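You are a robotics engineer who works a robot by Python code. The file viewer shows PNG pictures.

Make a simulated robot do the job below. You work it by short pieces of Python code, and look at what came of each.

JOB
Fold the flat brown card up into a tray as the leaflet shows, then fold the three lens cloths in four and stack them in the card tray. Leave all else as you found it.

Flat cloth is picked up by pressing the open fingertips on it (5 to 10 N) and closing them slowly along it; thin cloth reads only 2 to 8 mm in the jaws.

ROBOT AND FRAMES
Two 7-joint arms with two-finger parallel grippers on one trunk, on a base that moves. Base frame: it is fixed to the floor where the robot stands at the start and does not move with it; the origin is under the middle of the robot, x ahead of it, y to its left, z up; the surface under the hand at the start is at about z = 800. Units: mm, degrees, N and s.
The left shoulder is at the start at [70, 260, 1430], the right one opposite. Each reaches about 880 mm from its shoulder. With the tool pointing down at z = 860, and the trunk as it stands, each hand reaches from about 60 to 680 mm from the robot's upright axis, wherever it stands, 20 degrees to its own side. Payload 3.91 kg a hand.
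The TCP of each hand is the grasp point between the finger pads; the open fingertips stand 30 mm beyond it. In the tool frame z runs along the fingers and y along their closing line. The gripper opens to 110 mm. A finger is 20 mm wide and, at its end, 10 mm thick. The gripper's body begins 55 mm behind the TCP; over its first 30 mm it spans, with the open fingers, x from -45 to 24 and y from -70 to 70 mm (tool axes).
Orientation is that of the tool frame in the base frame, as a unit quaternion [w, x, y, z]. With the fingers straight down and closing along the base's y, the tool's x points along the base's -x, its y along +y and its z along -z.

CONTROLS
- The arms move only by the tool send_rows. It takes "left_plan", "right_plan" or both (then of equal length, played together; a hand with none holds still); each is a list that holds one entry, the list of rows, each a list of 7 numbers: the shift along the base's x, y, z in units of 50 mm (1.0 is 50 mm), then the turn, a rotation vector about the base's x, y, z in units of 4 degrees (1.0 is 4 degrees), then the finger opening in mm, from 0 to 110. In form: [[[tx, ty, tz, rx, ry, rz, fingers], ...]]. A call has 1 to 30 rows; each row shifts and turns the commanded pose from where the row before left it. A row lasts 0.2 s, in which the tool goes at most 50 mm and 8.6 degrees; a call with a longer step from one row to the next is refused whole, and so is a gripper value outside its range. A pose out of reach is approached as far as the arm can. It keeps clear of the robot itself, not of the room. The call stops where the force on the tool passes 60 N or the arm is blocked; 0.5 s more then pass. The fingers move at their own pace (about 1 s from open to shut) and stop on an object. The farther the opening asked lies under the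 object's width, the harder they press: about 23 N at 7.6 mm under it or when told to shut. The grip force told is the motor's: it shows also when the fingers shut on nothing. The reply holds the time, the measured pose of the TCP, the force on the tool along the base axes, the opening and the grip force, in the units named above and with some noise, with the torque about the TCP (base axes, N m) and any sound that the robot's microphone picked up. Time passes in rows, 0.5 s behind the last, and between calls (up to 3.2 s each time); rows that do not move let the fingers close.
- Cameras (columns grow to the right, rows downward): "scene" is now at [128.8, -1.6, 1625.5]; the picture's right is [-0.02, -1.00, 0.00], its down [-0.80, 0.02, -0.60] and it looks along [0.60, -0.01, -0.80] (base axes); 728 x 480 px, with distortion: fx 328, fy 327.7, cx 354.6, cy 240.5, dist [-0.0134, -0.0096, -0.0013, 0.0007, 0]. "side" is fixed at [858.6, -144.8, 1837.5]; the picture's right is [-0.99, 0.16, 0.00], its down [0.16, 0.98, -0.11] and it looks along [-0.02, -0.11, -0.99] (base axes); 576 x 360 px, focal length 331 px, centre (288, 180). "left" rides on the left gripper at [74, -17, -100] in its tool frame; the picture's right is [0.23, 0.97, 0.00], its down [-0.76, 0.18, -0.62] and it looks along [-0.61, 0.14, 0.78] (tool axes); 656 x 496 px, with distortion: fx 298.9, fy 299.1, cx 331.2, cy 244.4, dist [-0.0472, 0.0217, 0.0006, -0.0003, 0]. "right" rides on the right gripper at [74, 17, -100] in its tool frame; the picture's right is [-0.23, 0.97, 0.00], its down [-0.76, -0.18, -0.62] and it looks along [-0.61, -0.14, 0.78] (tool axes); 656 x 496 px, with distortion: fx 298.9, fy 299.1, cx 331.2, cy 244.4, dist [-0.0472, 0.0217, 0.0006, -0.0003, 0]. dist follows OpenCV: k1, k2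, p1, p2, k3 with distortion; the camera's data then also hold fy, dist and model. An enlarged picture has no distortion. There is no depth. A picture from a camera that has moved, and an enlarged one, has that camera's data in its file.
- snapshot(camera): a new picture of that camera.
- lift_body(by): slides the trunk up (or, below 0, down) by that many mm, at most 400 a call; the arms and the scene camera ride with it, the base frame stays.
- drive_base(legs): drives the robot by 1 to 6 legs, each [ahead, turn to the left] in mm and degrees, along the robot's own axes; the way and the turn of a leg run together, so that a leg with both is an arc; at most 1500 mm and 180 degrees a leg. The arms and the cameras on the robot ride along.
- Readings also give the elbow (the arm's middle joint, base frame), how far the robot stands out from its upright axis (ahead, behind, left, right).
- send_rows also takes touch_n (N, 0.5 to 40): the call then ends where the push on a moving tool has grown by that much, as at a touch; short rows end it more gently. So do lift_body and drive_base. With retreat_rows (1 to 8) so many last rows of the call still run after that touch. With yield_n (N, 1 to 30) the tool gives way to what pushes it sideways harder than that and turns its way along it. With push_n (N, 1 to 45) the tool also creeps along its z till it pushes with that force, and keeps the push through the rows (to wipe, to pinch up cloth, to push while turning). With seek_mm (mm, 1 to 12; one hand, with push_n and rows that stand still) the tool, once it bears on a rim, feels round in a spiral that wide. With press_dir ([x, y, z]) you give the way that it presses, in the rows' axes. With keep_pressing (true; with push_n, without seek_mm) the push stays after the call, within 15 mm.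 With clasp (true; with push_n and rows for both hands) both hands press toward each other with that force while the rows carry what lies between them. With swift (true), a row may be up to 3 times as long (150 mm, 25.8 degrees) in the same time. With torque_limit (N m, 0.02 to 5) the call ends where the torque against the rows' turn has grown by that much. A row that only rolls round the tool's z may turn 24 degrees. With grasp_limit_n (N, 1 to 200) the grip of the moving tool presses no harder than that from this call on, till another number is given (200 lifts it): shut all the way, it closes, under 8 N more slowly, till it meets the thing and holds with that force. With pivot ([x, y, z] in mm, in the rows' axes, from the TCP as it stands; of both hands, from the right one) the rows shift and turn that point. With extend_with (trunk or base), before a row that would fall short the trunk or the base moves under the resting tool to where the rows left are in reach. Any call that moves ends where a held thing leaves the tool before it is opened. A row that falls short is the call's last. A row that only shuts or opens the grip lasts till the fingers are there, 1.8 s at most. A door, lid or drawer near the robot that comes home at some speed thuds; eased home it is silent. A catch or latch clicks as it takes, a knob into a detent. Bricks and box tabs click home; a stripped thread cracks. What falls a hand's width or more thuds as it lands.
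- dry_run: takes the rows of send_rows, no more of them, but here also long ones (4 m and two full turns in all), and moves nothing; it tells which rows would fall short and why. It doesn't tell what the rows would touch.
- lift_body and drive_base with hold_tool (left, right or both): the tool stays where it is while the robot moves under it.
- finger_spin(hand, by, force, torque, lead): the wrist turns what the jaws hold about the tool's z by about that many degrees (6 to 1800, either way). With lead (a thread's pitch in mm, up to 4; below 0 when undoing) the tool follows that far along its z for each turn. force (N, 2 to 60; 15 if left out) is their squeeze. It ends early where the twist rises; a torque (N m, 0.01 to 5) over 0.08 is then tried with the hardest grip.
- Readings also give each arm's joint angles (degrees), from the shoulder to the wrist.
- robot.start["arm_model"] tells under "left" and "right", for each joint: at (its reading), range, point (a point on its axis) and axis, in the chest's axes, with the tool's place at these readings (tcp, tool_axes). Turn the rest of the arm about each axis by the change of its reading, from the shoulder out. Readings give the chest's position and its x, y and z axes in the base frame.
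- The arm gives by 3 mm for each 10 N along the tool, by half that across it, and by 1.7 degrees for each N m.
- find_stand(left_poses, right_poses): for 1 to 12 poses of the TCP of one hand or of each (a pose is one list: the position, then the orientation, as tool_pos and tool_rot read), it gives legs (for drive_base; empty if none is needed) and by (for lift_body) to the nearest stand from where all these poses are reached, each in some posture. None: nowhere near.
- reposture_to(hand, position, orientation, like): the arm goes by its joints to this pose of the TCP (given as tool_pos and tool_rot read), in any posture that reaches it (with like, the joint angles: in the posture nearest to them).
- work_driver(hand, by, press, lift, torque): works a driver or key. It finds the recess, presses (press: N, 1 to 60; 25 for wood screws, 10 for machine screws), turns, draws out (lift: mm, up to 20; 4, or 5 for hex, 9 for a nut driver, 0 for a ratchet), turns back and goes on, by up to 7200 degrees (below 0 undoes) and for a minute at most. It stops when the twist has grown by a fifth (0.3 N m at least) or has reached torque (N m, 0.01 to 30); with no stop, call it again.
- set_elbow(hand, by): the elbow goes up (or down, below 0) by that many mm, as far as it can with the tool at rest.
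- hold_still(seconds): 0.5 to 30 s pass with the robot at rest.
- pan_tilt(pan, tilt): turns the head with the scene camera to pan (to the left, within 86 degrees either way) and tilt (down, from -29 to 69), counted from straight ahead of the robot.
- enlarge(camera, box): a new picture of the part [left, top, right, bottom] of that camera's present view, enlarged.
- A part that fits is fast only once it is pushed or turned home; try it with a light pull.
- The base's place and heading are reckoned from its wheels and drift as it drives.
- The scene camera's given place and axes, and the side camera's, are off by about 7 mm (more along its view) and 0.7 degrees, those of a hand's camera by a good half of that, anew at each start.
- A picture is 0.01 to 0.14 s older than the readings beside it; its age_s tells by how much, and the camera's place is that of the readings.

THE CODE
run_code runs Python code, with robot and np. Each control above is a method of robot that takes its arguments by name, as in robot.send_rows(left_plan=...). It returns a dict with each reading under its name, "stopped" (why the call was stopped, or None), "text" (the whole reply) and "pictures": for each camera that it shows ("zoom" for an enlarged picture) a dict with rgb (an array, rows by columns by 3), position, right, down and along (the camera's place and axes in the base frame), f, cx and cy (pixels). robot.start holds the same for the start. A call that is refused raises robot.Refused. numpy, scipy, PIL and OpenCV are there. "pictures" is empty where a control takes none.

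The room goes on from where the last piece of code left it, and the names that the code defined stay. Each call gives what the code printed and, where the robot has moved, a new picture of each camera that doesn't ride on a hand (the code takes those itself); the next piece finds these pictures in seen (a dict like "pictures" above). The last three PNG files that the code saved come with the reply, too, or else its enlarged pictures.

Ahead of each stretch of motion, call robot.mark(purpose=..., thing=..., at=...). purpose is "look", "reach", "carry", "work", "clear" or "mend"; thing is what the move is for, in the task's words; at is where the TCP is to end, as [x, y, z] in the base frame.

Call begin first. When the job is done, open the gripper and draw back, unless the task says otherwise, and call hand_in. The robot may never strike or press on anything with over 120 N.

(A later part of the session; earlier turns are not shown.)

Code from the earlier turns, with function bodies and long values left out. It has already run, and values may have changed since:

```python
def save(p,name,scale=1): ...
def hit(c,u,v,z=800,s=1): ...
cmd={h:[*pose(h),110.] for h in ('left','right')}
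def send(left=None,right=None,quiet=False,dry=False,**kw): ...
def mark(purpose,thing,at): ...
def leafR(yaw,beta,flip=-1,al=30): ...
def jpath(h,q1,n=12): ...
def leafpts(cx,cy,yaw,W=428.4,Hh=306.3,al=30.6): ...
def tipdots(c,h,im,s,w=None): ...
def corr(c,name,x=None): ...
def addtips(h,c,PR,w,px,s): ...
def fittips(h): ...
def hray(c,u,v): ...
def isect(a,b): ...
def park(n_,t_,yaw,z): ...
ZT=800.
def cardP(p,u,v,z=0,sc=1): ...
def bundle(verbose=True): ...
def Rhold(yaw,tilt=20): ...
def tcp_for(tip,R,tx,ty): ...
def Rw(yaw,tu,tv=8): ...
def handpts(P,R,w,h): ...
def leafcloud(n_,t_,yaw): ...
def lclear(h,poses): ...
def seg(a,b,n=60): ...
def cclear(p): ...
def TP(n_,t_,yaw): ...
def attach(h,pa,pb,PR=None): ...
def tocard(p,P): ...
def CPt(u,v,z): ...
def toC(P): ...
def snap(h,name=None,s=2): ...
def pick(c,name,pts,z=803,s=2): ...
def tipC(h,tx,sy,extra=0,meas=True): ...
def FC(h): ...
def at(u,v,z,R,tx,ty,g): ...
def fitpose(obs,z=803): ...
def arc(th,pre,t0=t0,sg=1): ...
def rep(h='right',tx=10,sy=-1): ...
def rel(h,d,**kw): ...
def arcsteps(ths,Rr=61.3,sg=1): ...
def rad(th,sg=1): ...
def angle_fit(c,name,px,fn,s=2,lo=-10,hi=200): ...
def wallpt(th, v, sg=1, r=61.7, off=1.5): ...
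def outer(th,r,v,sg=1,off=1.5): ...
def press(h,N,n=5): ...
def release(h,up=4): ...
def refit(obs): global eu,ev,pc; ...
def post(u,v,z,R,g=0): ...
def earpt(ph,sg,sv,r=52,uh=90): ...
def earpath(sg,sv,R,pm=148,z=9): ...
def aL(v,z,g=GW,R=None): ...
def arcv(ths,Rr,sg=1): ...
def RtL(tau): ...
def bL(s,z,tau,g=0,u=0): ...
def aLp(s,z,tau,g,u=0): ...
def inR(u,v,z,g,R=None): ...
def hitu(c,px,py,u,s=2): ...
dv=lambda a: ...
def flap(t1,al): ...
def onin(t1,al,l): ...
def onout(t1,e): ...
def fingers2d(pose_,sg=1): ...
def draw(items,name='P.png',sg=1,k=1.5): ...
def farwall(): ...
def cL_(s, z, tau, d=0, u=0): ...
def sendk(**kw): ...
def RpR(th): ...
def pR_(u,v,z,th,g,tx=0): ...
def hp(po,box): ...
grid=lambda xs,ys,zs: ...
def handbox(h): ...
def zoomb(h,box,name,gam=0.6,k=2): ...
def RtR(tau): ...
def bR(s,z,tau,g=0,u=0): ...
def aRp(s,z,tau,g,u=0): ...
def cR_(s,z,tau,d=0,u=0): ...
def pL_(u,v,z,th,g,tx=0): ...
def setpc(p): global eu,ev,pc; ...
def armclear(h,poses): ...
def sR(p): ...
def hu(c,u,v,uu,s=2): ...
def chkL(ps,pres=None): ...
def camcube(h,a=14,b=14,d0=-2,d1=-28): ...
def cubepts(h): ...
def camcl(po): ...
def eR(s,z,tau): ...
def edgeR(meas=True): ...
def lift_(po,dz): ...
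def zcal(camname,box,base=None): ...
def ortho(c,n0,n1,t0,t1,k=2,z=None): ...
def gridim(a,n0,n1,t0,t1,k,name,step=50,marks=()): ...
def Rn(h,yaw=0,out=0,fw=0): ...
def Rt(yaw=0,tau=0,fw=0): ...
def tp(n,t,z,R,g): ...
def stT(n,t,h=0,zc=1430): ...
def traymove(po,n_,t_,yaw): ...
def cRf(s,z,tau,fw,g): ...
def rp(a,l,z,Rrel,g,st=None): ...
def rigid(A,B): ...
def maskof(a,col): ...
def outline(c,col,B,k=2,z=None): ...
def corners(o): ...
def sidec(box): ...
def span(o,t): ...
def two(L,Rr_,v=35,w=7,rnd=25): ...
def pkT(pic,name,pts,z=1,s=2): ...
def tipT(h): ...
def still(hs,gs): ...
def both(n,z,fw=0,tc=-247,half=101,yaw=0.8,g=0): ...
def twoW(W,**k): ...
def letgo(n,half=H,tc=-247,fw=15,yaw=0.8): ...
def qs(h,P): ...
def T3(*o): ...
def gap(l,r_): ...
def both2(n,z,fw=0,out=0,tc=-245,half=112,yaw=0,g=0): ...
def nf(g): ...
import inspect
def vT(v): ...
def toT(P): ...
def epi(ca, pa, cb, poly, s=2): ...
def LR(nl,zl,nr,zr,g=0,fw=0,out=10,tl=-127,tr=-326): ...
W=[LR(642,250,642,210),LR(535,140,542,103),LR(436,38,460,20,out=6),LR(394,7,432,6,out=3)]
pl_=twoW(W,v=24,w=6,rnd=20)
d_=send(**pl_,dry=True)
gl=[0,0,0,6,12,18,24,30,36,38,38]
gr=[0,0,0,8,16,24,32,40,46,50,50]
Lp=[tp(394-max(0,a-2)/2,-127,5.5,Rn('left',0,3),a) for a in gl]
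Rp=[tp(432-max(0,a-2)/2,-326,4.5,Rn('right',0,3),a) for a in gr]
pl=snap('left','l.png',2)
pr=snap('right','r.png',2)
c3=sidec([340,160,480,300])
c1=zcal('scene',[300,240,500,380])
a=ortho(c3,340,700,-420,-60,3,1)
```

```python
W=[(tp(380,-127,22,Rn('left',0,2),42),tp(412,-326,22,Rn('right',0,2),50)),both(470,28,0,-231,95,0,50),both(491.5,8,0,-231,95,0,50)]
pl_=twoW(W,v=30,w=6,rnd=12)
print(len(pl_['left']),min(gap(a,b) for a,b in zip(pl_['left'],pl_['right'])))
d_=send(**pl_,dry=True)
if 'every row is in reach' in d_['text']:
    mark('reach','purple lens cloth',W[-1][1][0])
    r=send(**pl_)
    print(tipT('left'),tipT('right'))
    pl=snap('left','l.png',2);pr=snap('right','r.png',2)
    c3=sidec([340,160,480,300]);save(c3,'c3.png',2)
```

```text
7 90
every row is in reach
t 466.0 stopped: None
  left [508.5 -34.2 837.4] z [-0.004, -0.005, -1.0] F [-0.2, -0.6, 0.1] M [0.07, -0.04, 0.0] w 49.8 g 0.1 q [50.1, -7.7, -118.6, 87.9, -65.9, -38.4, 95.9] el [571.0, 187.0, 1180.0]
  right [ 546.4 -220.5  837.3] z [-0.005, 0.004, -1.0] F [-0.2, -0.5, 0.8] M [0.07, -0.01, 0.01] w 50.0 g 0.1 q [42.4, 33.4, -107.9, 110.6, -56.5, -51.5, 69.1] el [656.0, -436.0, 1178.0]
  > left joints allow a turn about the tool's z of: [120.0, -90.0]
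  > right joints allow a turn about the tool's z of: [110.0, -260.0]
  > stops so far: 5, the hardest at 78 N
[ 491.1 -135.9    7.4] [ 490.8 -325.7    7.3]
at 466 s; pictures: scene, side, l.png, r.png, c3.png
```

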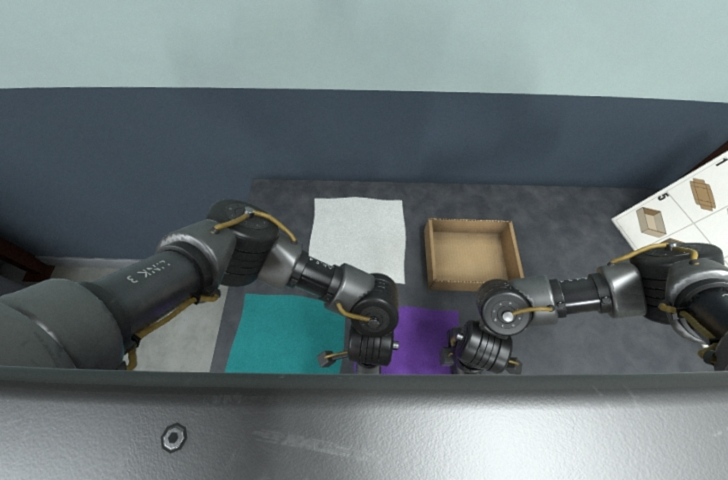

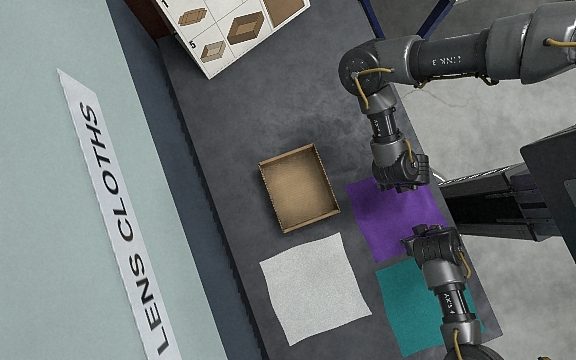

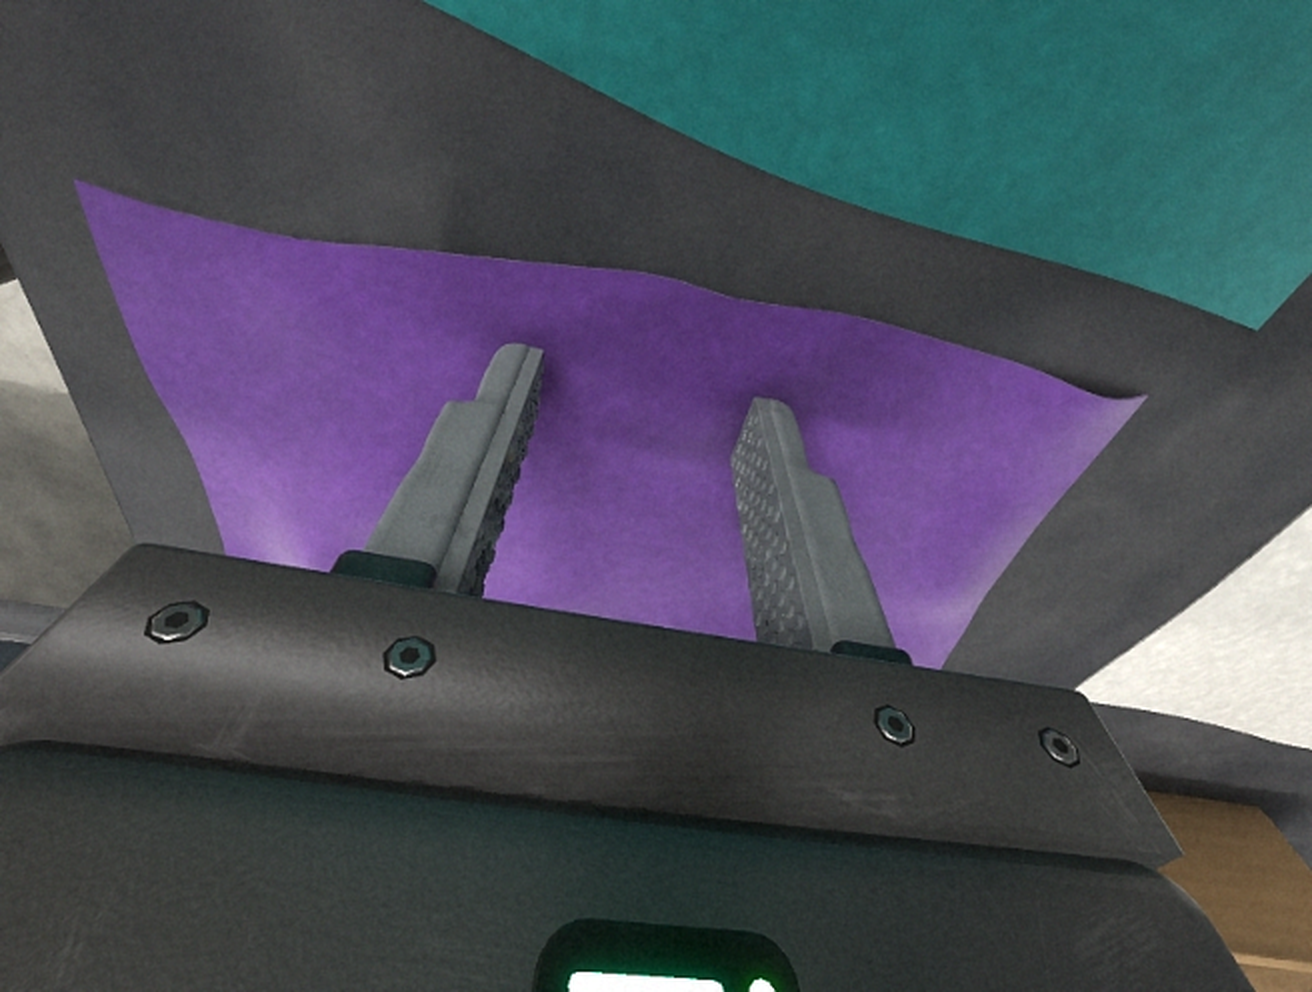

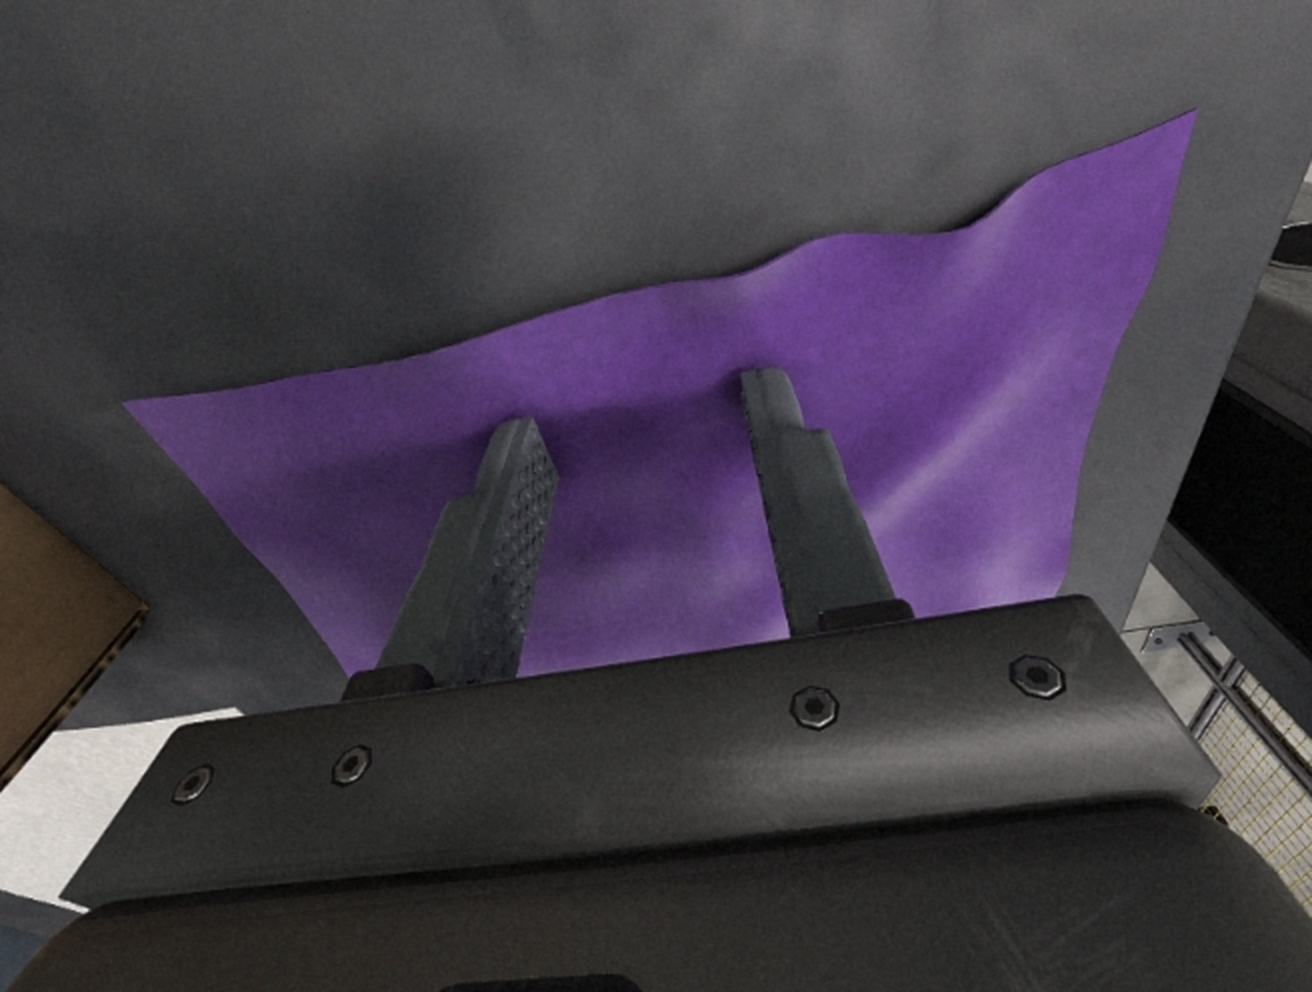

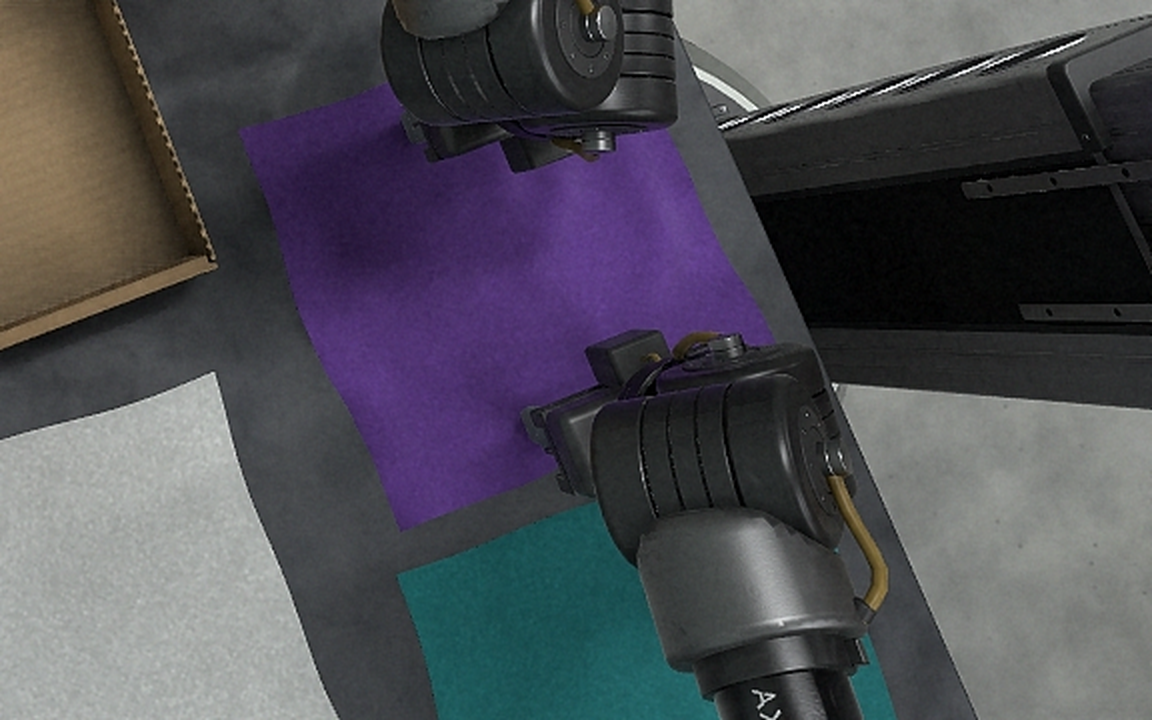

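```python
a=pkT(pl,'left',[(75,180),(1146,396)],1.5);b=pkT(pr,'right',[(124,403),(1196,109)],1.5);print(a,b,(a[0][0]+a[1][0])/2,(b[0][0]+b[1][0])/2)
mark('work','purple lens cloth',cmd['right'][0])
r=send(**still(('left','right'),[50]*6+[45,40,35,30,25,20,15,0,0,0]),push_n=7)
cmd['left'][2]=cmd['right'][2]=0
print(tipT('left'),tipT('right'))
pl=snap('left','l.png',2);pr=snap('right','r.png',2)
c3=sidec([340,160,480,300]);save(c3,'c3.png',2)
```

```text
[[366.8, -114.2], [615.5, -105.4]] [[617.3, -360.9], [371.3, -366.7]] 491.15 494.29999999999995
t 475.8 stopped: None
  left [508.2 -34.7 831.2] z [-0.003, -0.0, -1.0] F [0.7, -0.8, 8.2] M [0.04, 0.02, -0.01] w 7.4 g 7.2 q [49.3, -7.9, -118.8, 86.4, -65.2, -38.7, 94.3] el [567.0, 185.0, 1177.0]
  right [ 546.2 -220.   831.5] z [-0.006, -0.001, -1.0] F [0.3, -0.4, 7.4] M [0.07, -0.07, 0.0] w 2.1 g 23.0 q [41.8, 33.0, -107.7, 109.3, -55.7, -51.4, 67.7] el [654.0, -435.0, 1175.0]
  > left joints allow a turn about the tool's z of: [280.0, -100.0]
  > right joints allow a turn about the tool's z of: [120.0, -250.0]
  > stops so far: 5, the hardest at 78 N
[ 490.8 -136.2    1.2] [ 490.6 -325.3    1.5]
at 476 s; pictures: scene, side, l.png, r.png, c3.png
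```

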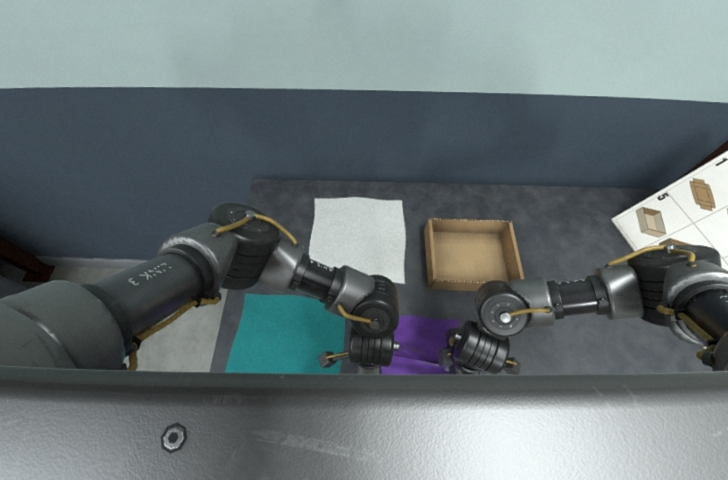

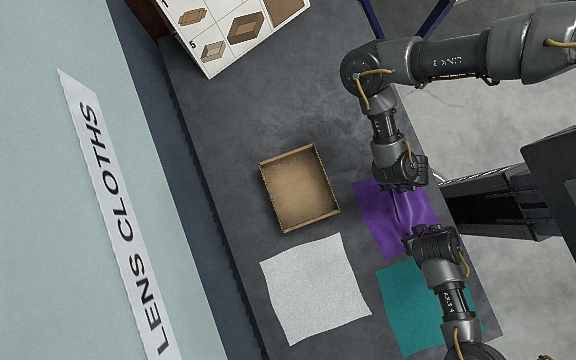

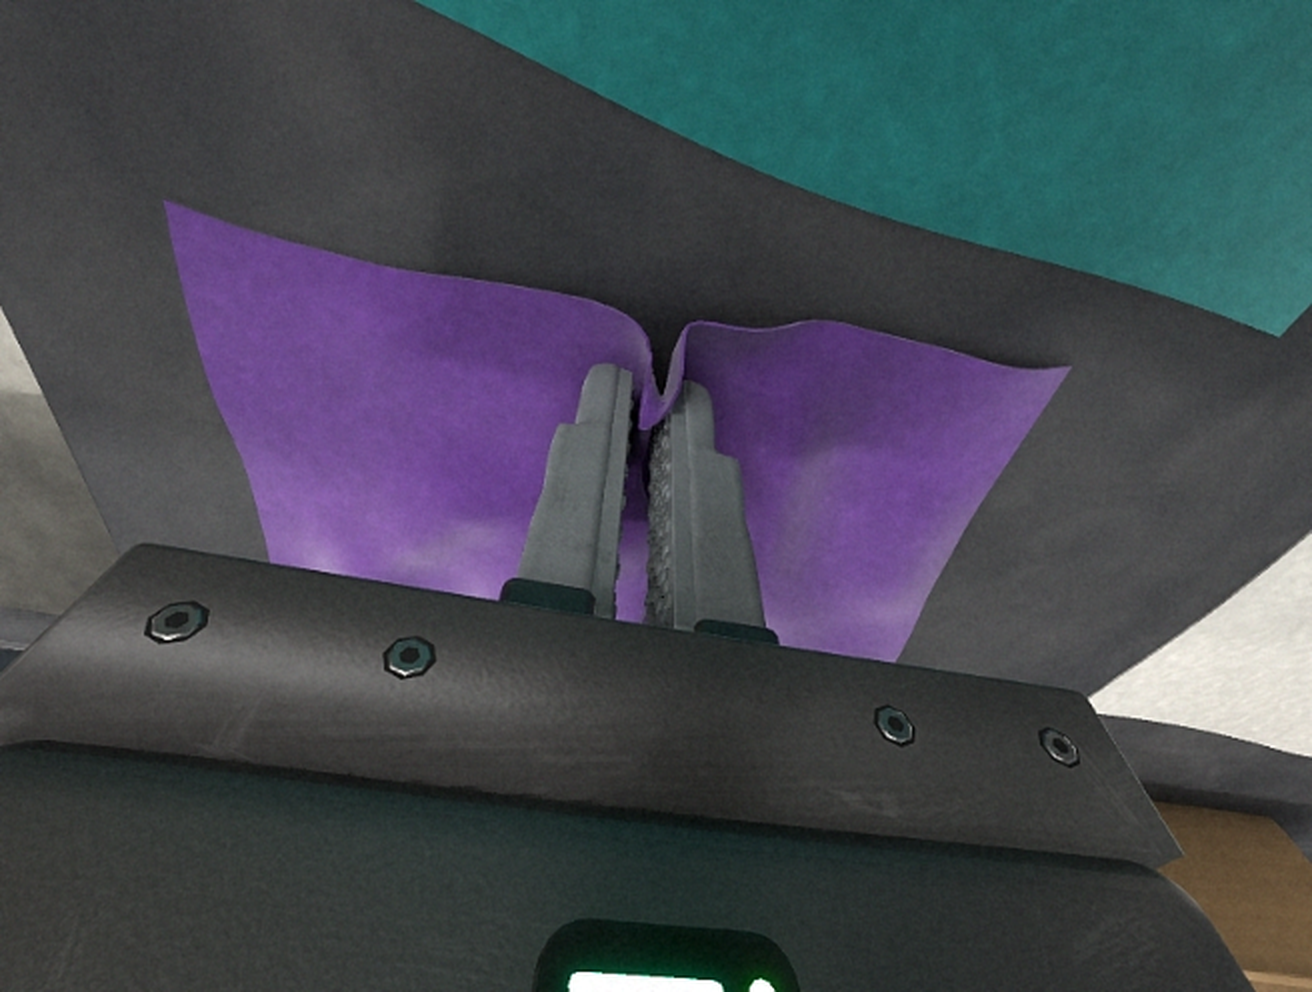

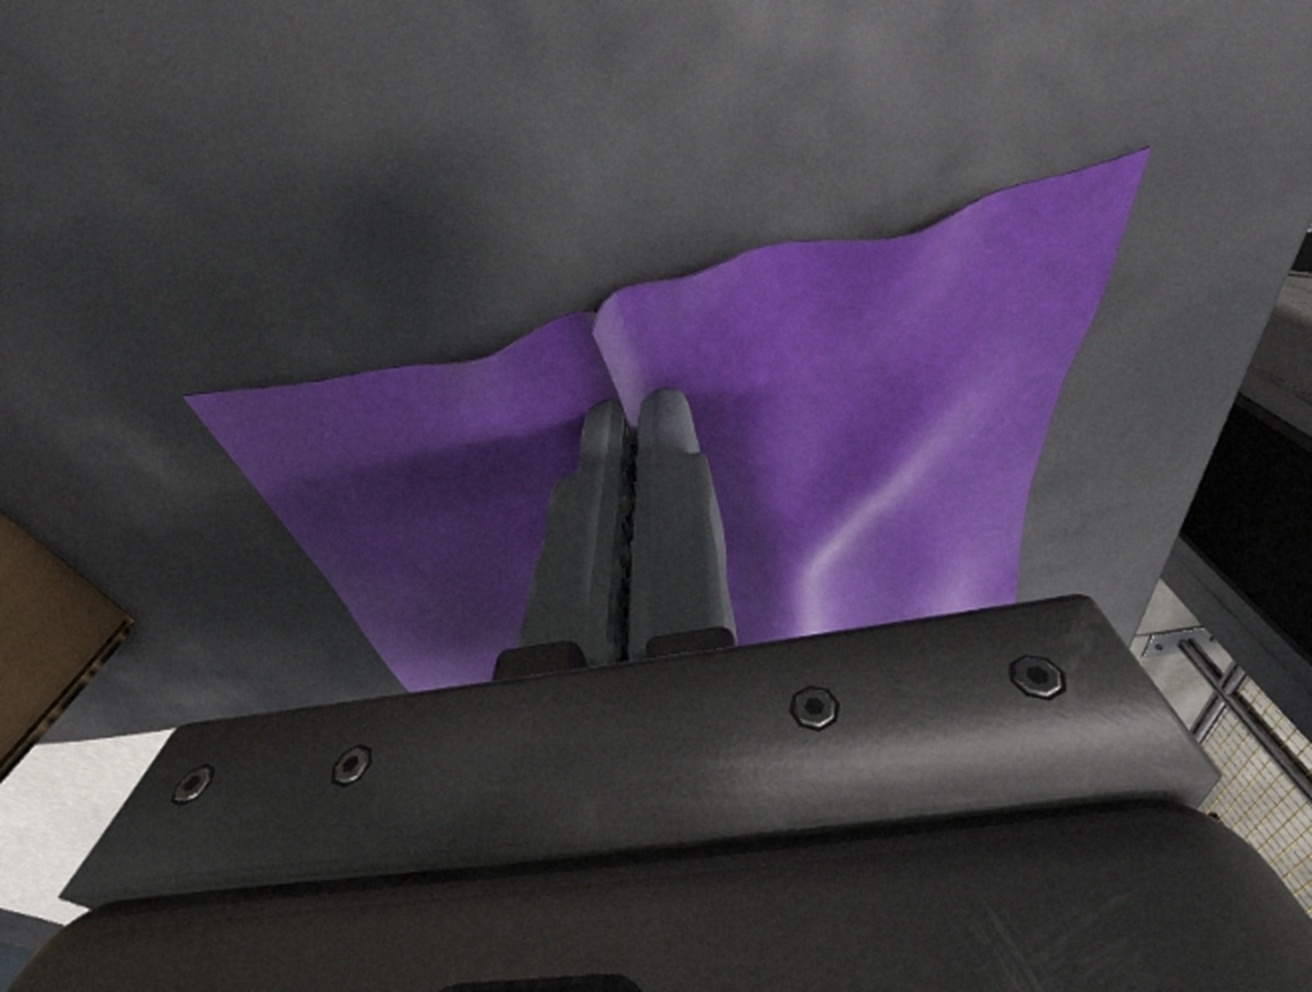

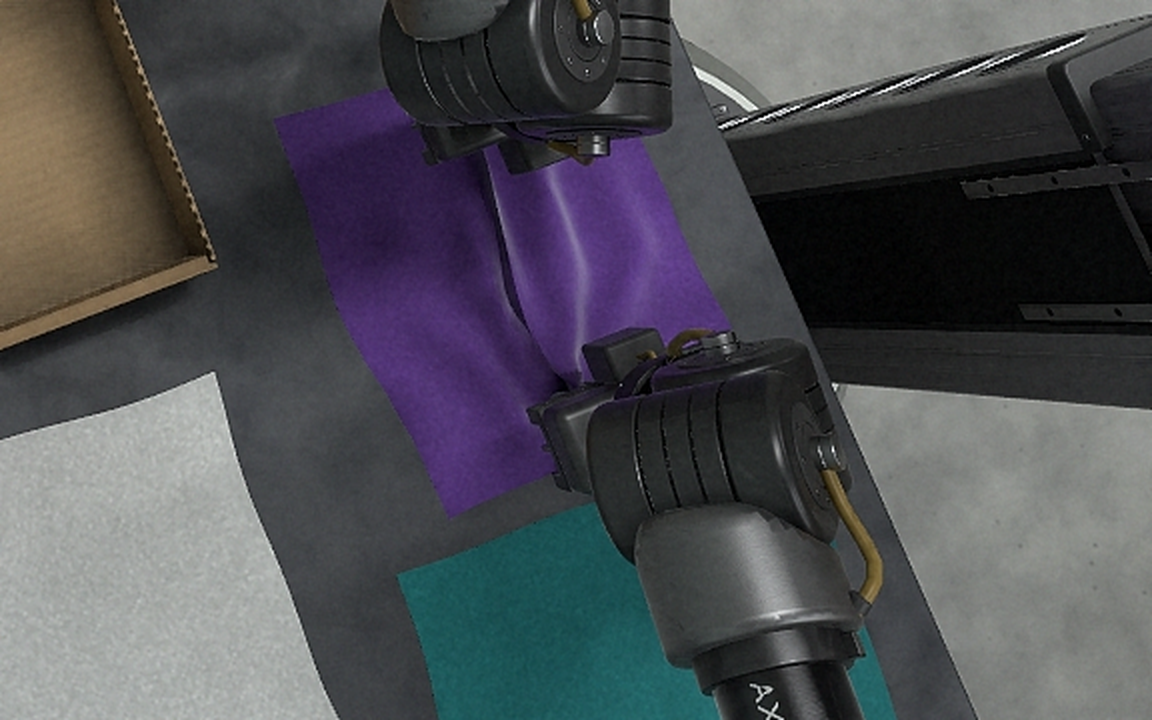

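```python
z=robot.enlarge(camera='left',box=[265,130,385,260]);save(z['pictures']['zoom'],'cl.png',2)
print(z['text'][:1500])
z=robot.enlarge(camera='right',box=[255,130,375,260]);save(z['pictures']['zoom'],'cr.png',2)
c1=zcal('scene',[360,300,470,380]);save(c1,'c1.png',2)
print(r['text'][:2500])
```

```text
3.83 times; it has an f, cx and cy of its own
t: 475.8
left_tool_pos: [508.2, -34.7, 831.2]
left_tool_rot: [-0.001, 0.633, 0.774, -0.001]
left_wrist_force: [0.7, -0.8, 8.2]
left_mean force: [-0.14, -0.4, 6.49]
left_ft_torque: [0.04, 0.02, -0.01]
left_gripper_width: 7.4
left_grip_force: 7.2
left_joint angles: [49.3, -7.9, -118.8, 86.4, -65.2, -38.7, 94.3]
left_elbow: [567.0, 185.0, 1177.0]
right_tool_pos: [546.2, -220.0, 831.5]
right_tool_rot: [0.002, 0.776, -0.631, -0.002]
right_wrist_force: [0.3, -0.4, 7.4]
right_mean force: [0.15, -0.72, 6.38]
right_ft_torque: [0.07, -0.07, 0.0]
right_gripper_width: 2.1
right_grip_force: 23.0
right_joint angles: [41.8, 33.0, -107.7, 109.3, -55.7, -51.4, 67.7]
right_elbow: [654.0, -435.0, 1175.0]
left joints allow a turn about the tool's z of: [280.0, -100.0]
right joints allow a turn about the tool's z of: [120.0, -250.0]
trunk travel left (down, up): [-940.0, 0.0]
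robot x, y, heading: [276.8, -68.1, 13.1]
stands out: [420.0, 280.0, 320.0, 510.0]
chest position: [275.2, -69.4, 1429.9]
chest axes: [[0.9738, 0.2274, 0.0005], [-0.2274, 0.9738, -0.0001], [-0.0005, 0.0, 1.0]]
head pan, tilt: [0.0, 61.9]
stops so far: 5, the hardest at 78 N
at 476 s; pictures: cl.png, cr.png, c1.png
```

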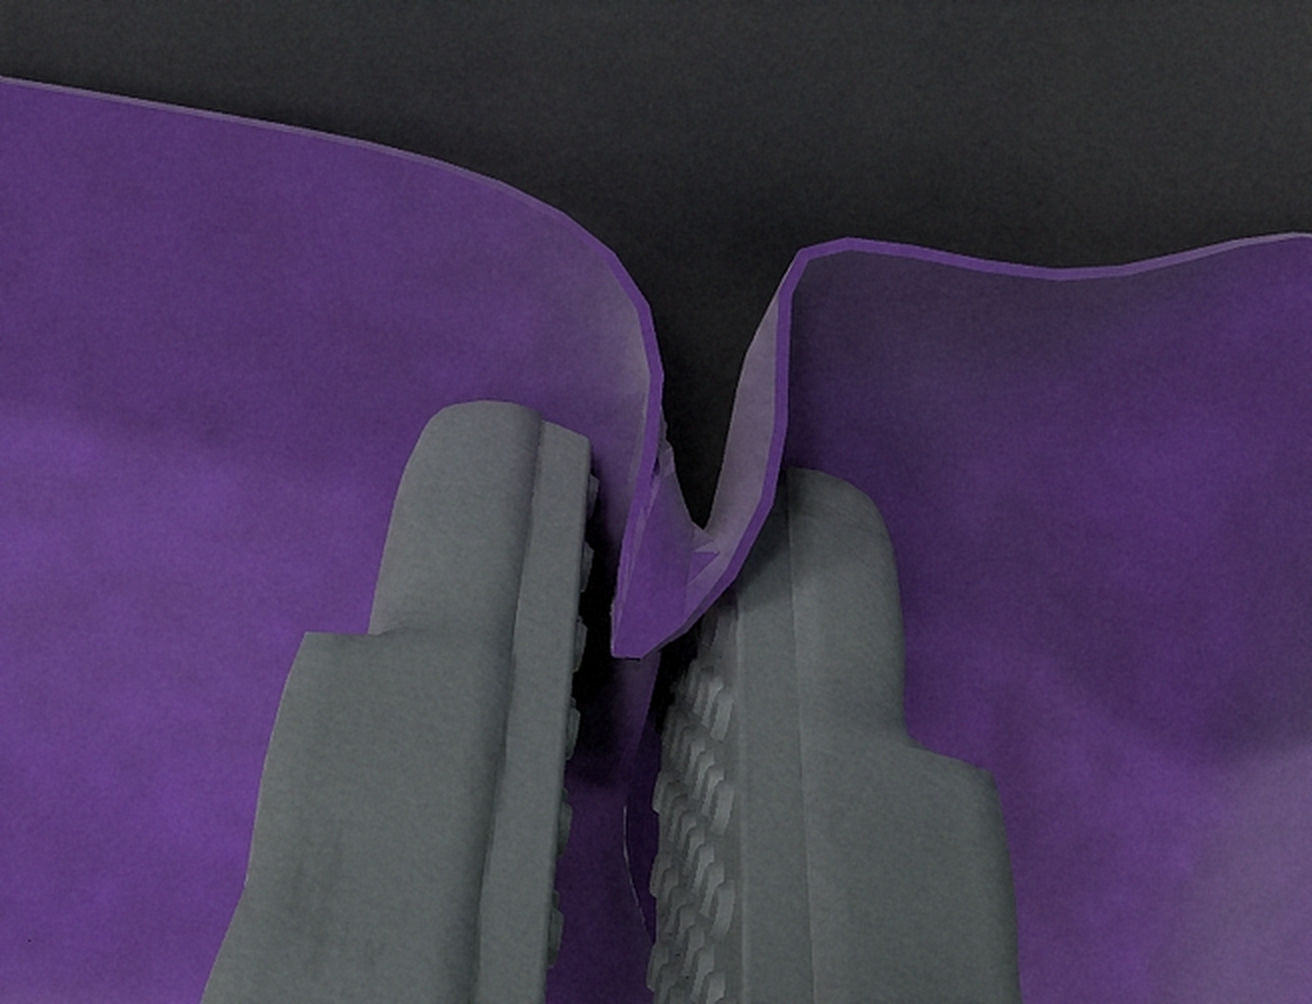

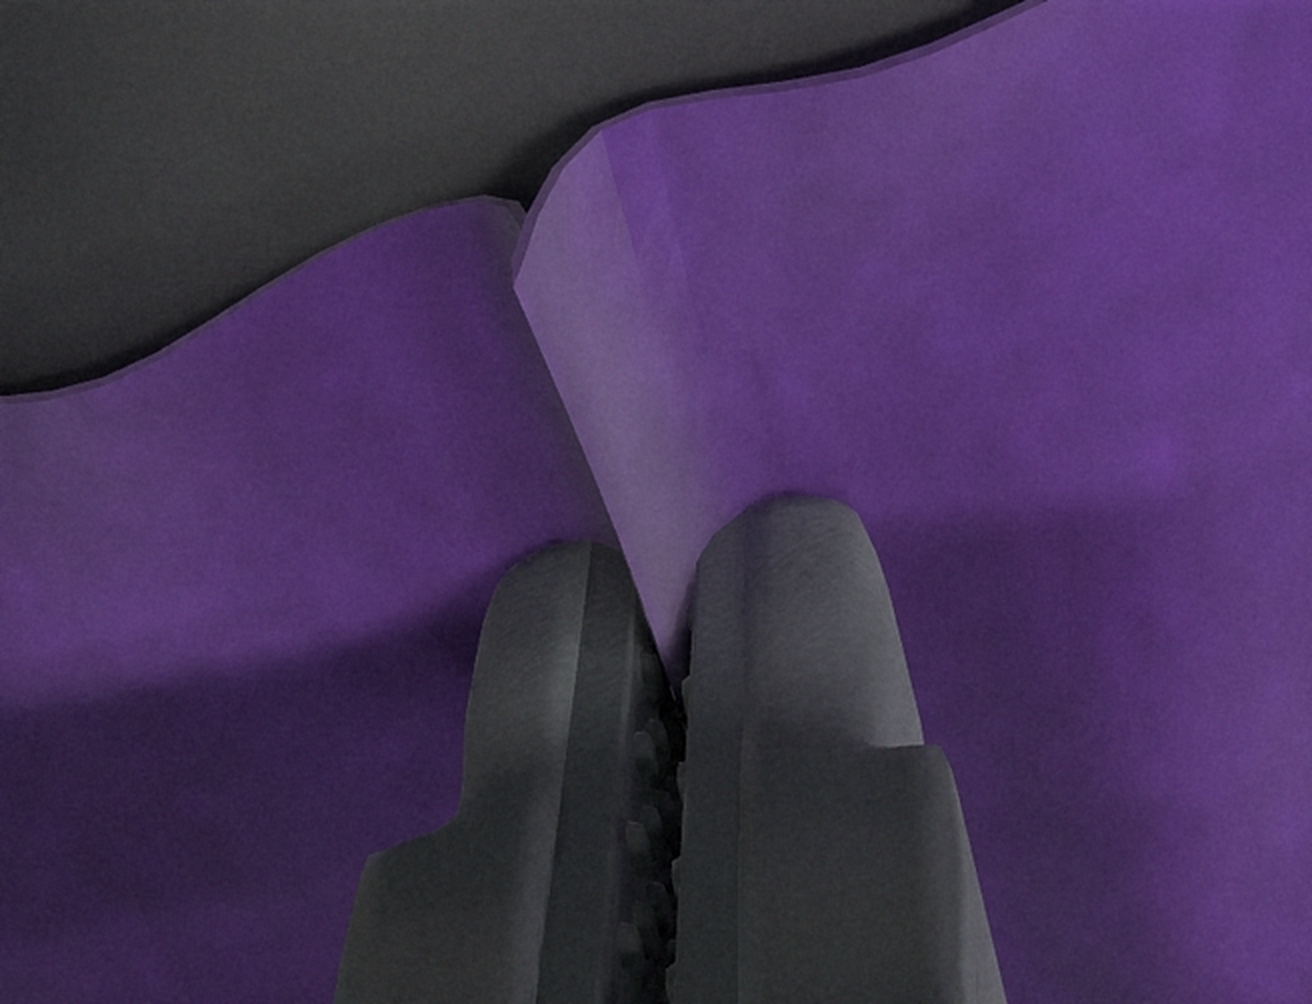

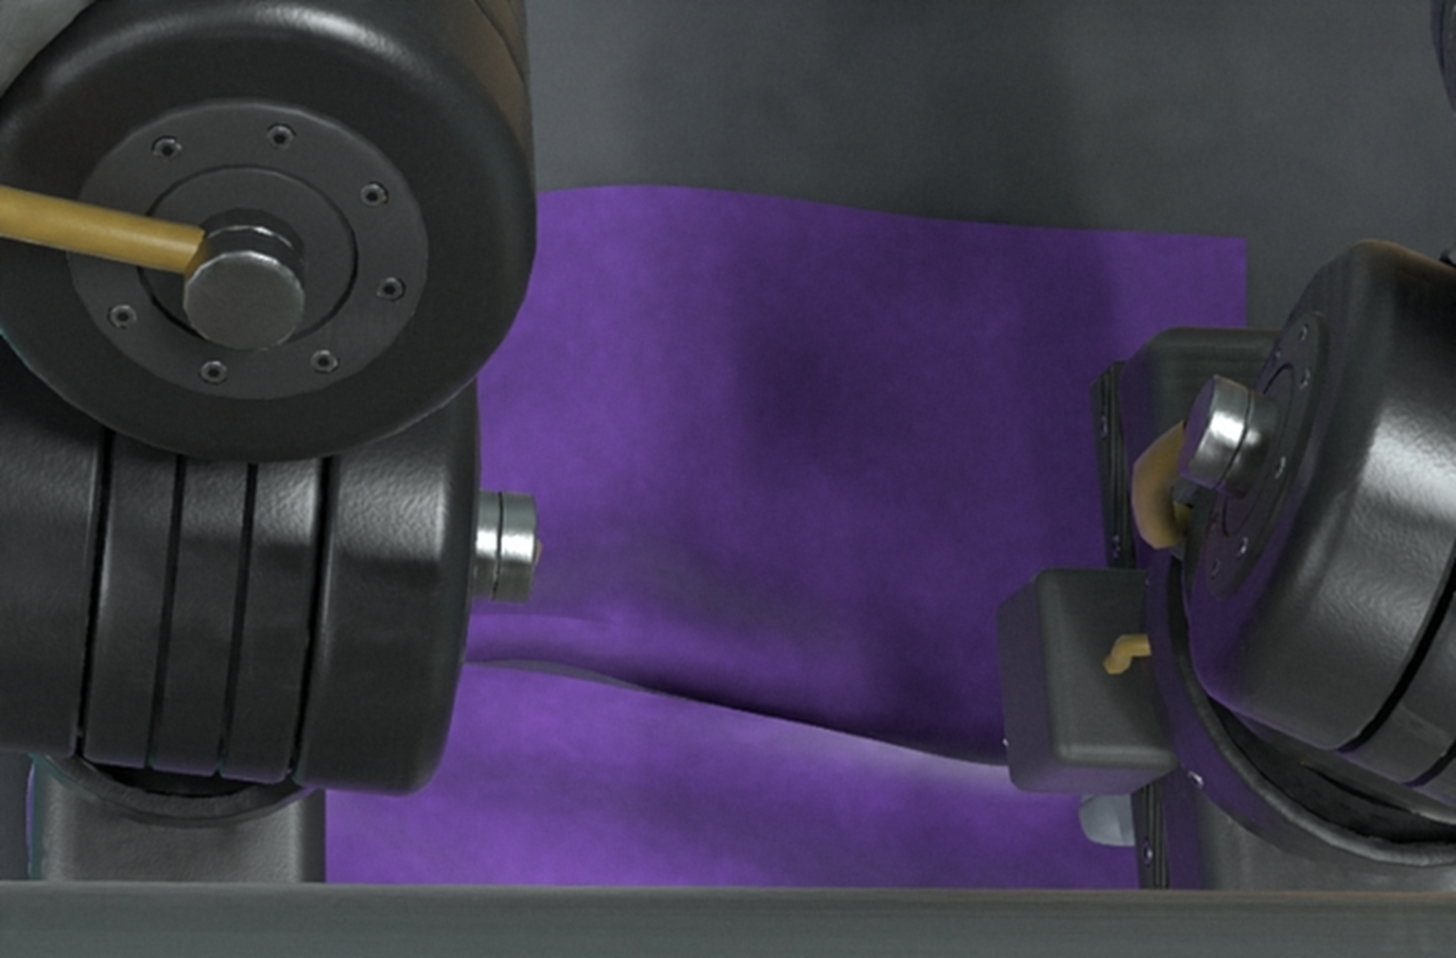

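```python
W=[both(488,30,0,-231,96,0,0),both(468,128,0,-238,97,0,0)]
pl_=twoW(W,v=20,w=6,rnd=12)
d_=send(**pl_,dry=True)
mark('work','purple lens cloth',W[-1][1][0])
r=send(**pl_)
pl=snap('left','l.png',2);pr=snap('right','r.png',2)
c3=sidec([370,170,490,290]);save(c3,'c3.png',2)
```

```text
every row is in reach
t 477.9 stopped: None
  left [487.4 -43.4 955.2] z [0.003, -0.003, -1.0] F [0.5, -2.4, -0.3] M [0.01, 0.01, 0.0] w 2.3 g 23.2 q [68.4, -18.2, -122.6, 111.8, -73.7, -28.5, 130.6] el [629.0, 133.0, 1285.0]
  right [ 525.9 -234.6  956.2] z [0.001, 0.004, -1.0] F [-0.6, 1.4, 0.7] M [0.15, -0.01, 0.01] w 2.1 g 22.6 q [64.5, 21.6, -128.5, 137.8, -74.6, -51.2, 119.4] el [739.0, -348.0, 1257.0]
  > left joints allow a turn about the tool's z of: [300.0, -40.0]
  > right joints allow a turn about the tool's z of: [50.0, -290.0]
  > stops so far: 5, the hardest at 78 N
at 479 s; pictures: scene, side, l.png, r.png, c3.png
```

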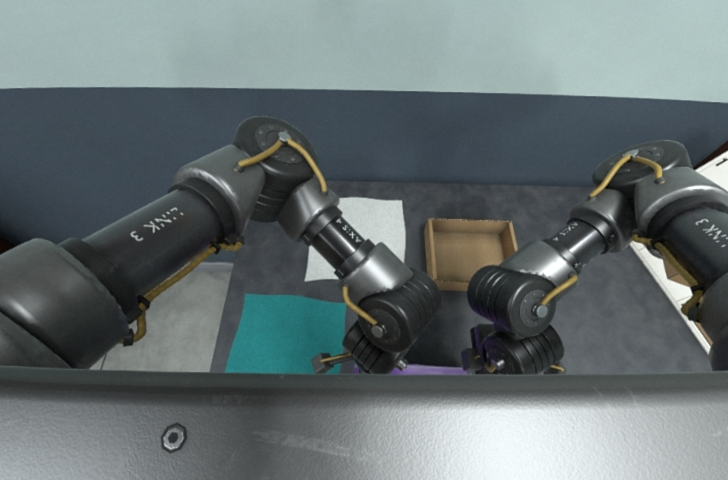

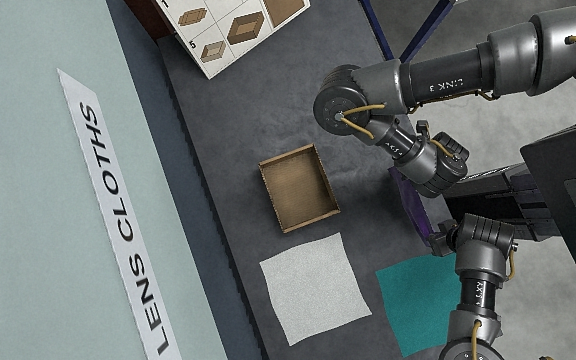

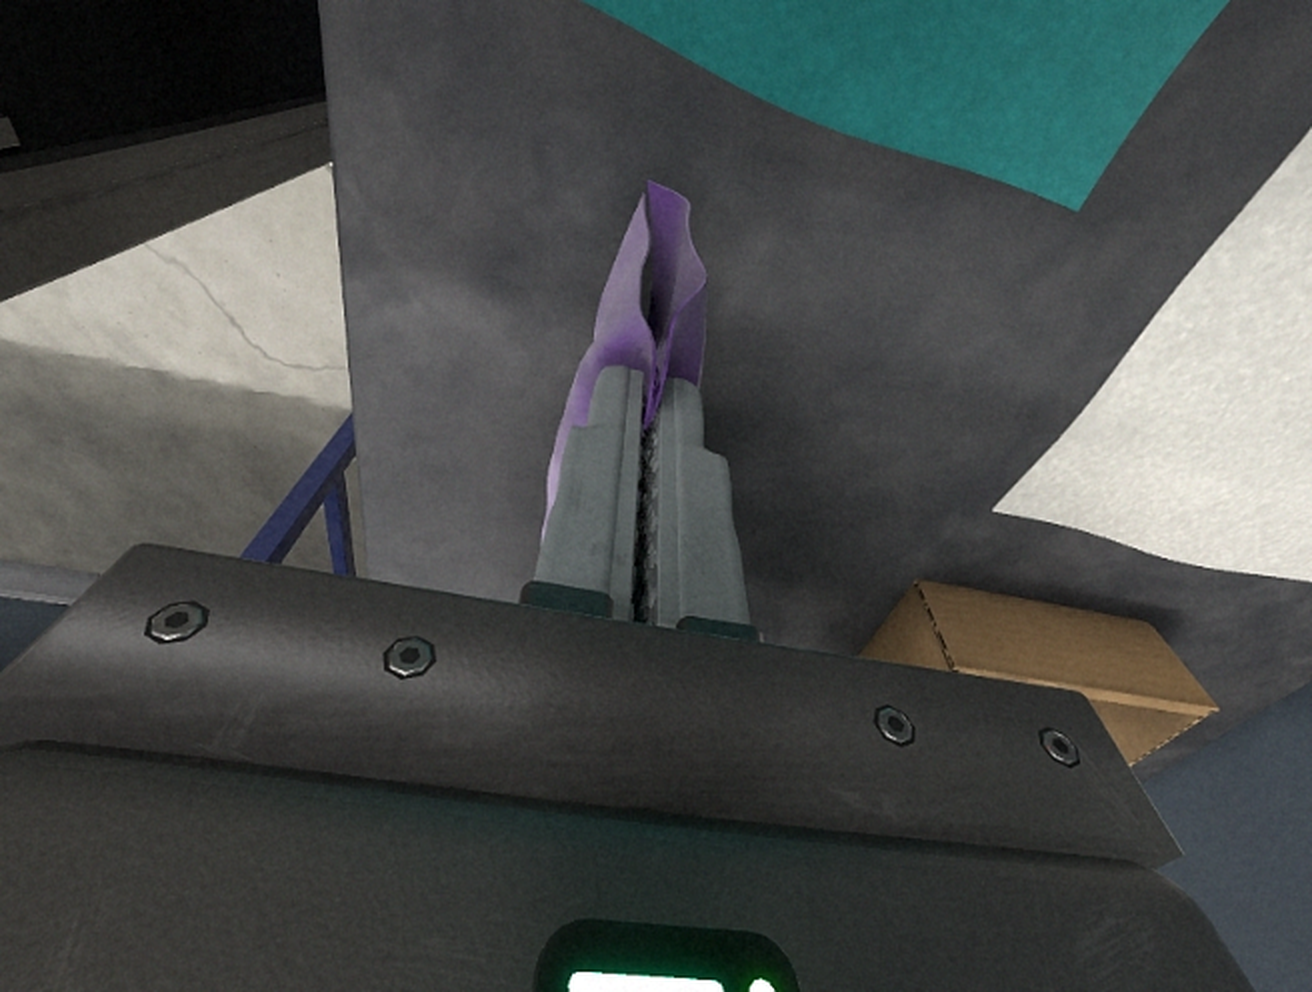

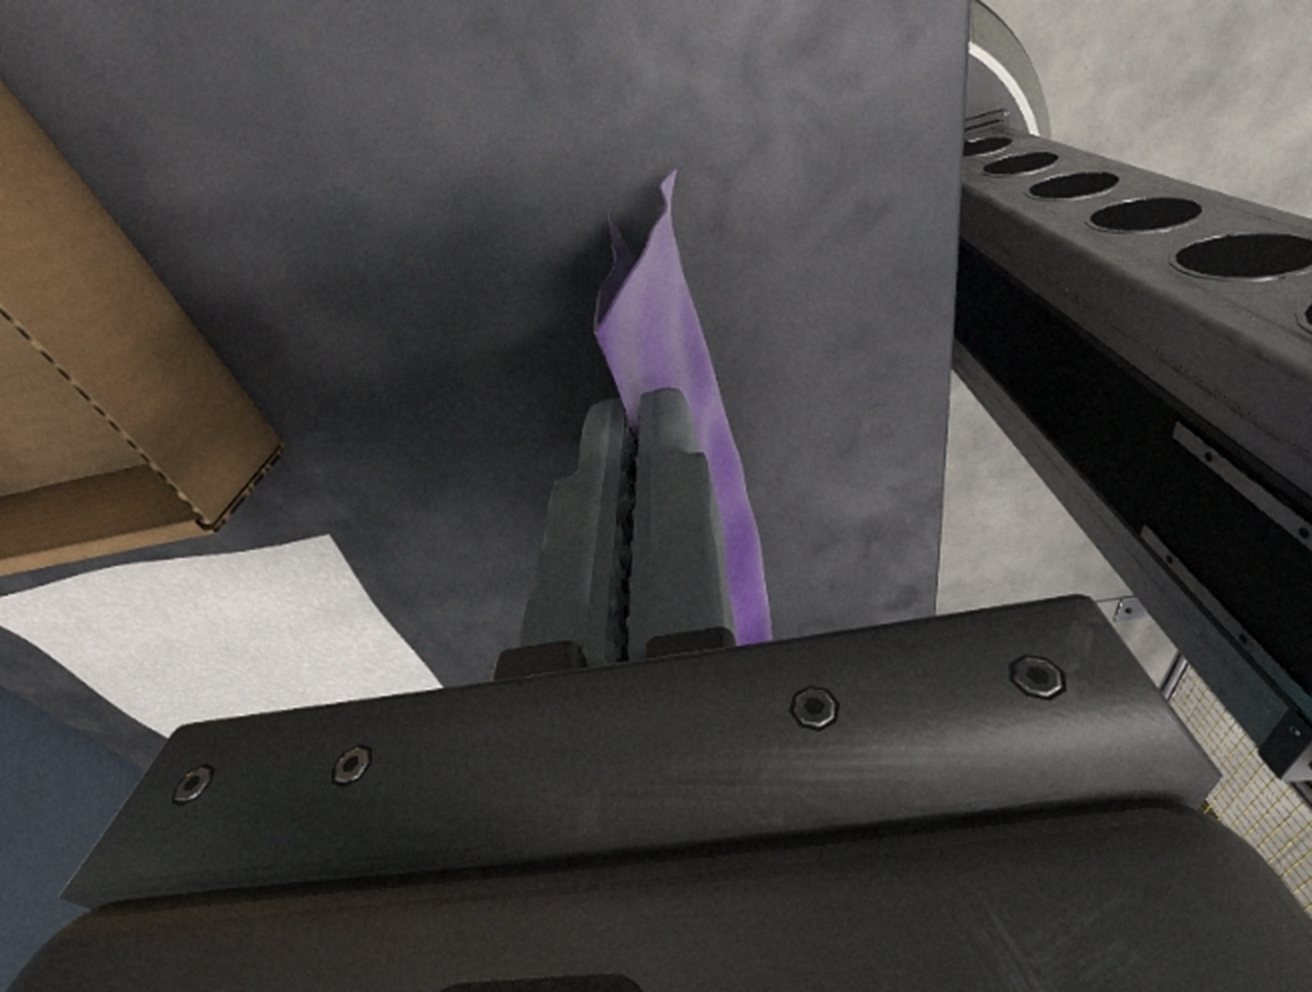

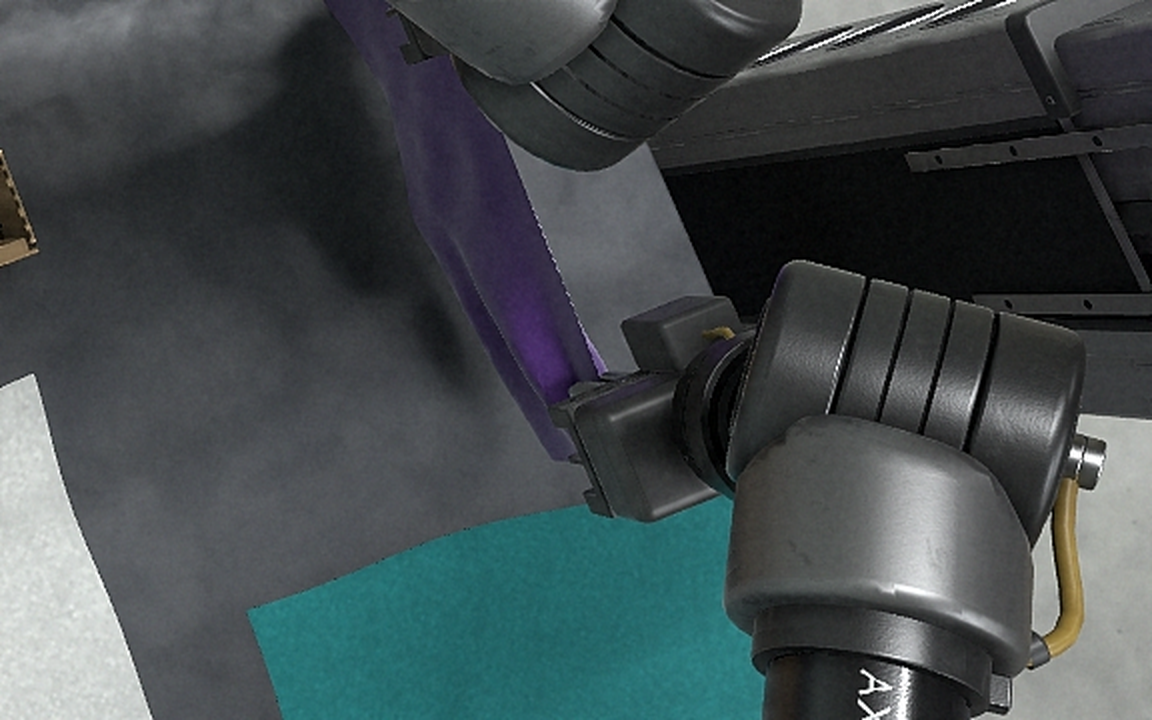

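```python
tc=-245;hf=96
W=[both(474,110,0,-241,hf,0),both(534,58,9,tc,hf,0),both(588,6,15,tc,hf,0)]
p1=twoW(W,v=20,w=6,rnd=12)
LG=letgo(588,hf,tc,15,0)
pl_=dict(left=p1['left']+[w[0] for w in LG],right=p1['right']+[w[1] for w in LG])
d_=send(**pl_,dry=True)
if 'every row is in reach' in d_['text']:
    mark('work','purple lens cloth',W[-1][1][0])
    r=send(**p1,quiet=True)
    if not r['stopped']:
        mark('clear','purple lens cloth',LG[-1][1][0])
        r=send(left=[w[0] for w in LG],right=[w[1] for w in LG])
    pl=snap('left','l.png',2);pr=snap('right','r.png',2)
    c3=sidec([340,160,480,300]);save(c3,'c3.png',2)
```

```text
every row is in reach
t 485.0 stopped: None
  left [625.6 -23.5 875.5] z [-0.184, -0.04, -0.982] F [0.2, -0.6, -0.3] M [0.09, 0.02, -0.02] w 44.3 g 0.1 q [62.7, -9.6, -115.7, 71.4, -63.6, -8.4, 81.3] el [618.0, 185.0, 1249.0]
  right [ 664.  -212.   875.6] z [-0.183, -0.035, -0.982] F [-0.3, -0.4, 0.8] M [0.07, -0.05, 0.0] w 43.5 g 0.1 q [63.3, 30.0, -114.9, 98.8, -58.7, -18.3, 68.3] el [732.0, -399.0, 1265.0]
  > left joints allow a turn about the tool's z of: [270.0, -100.0]
  > right joints allow a turn about the tool's z of: [110.0, -250.0]
  > stops so far: 5, the hardest at 78 N
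at 485 s; pictures: scene, side, l.png, r.png, c3.png
```

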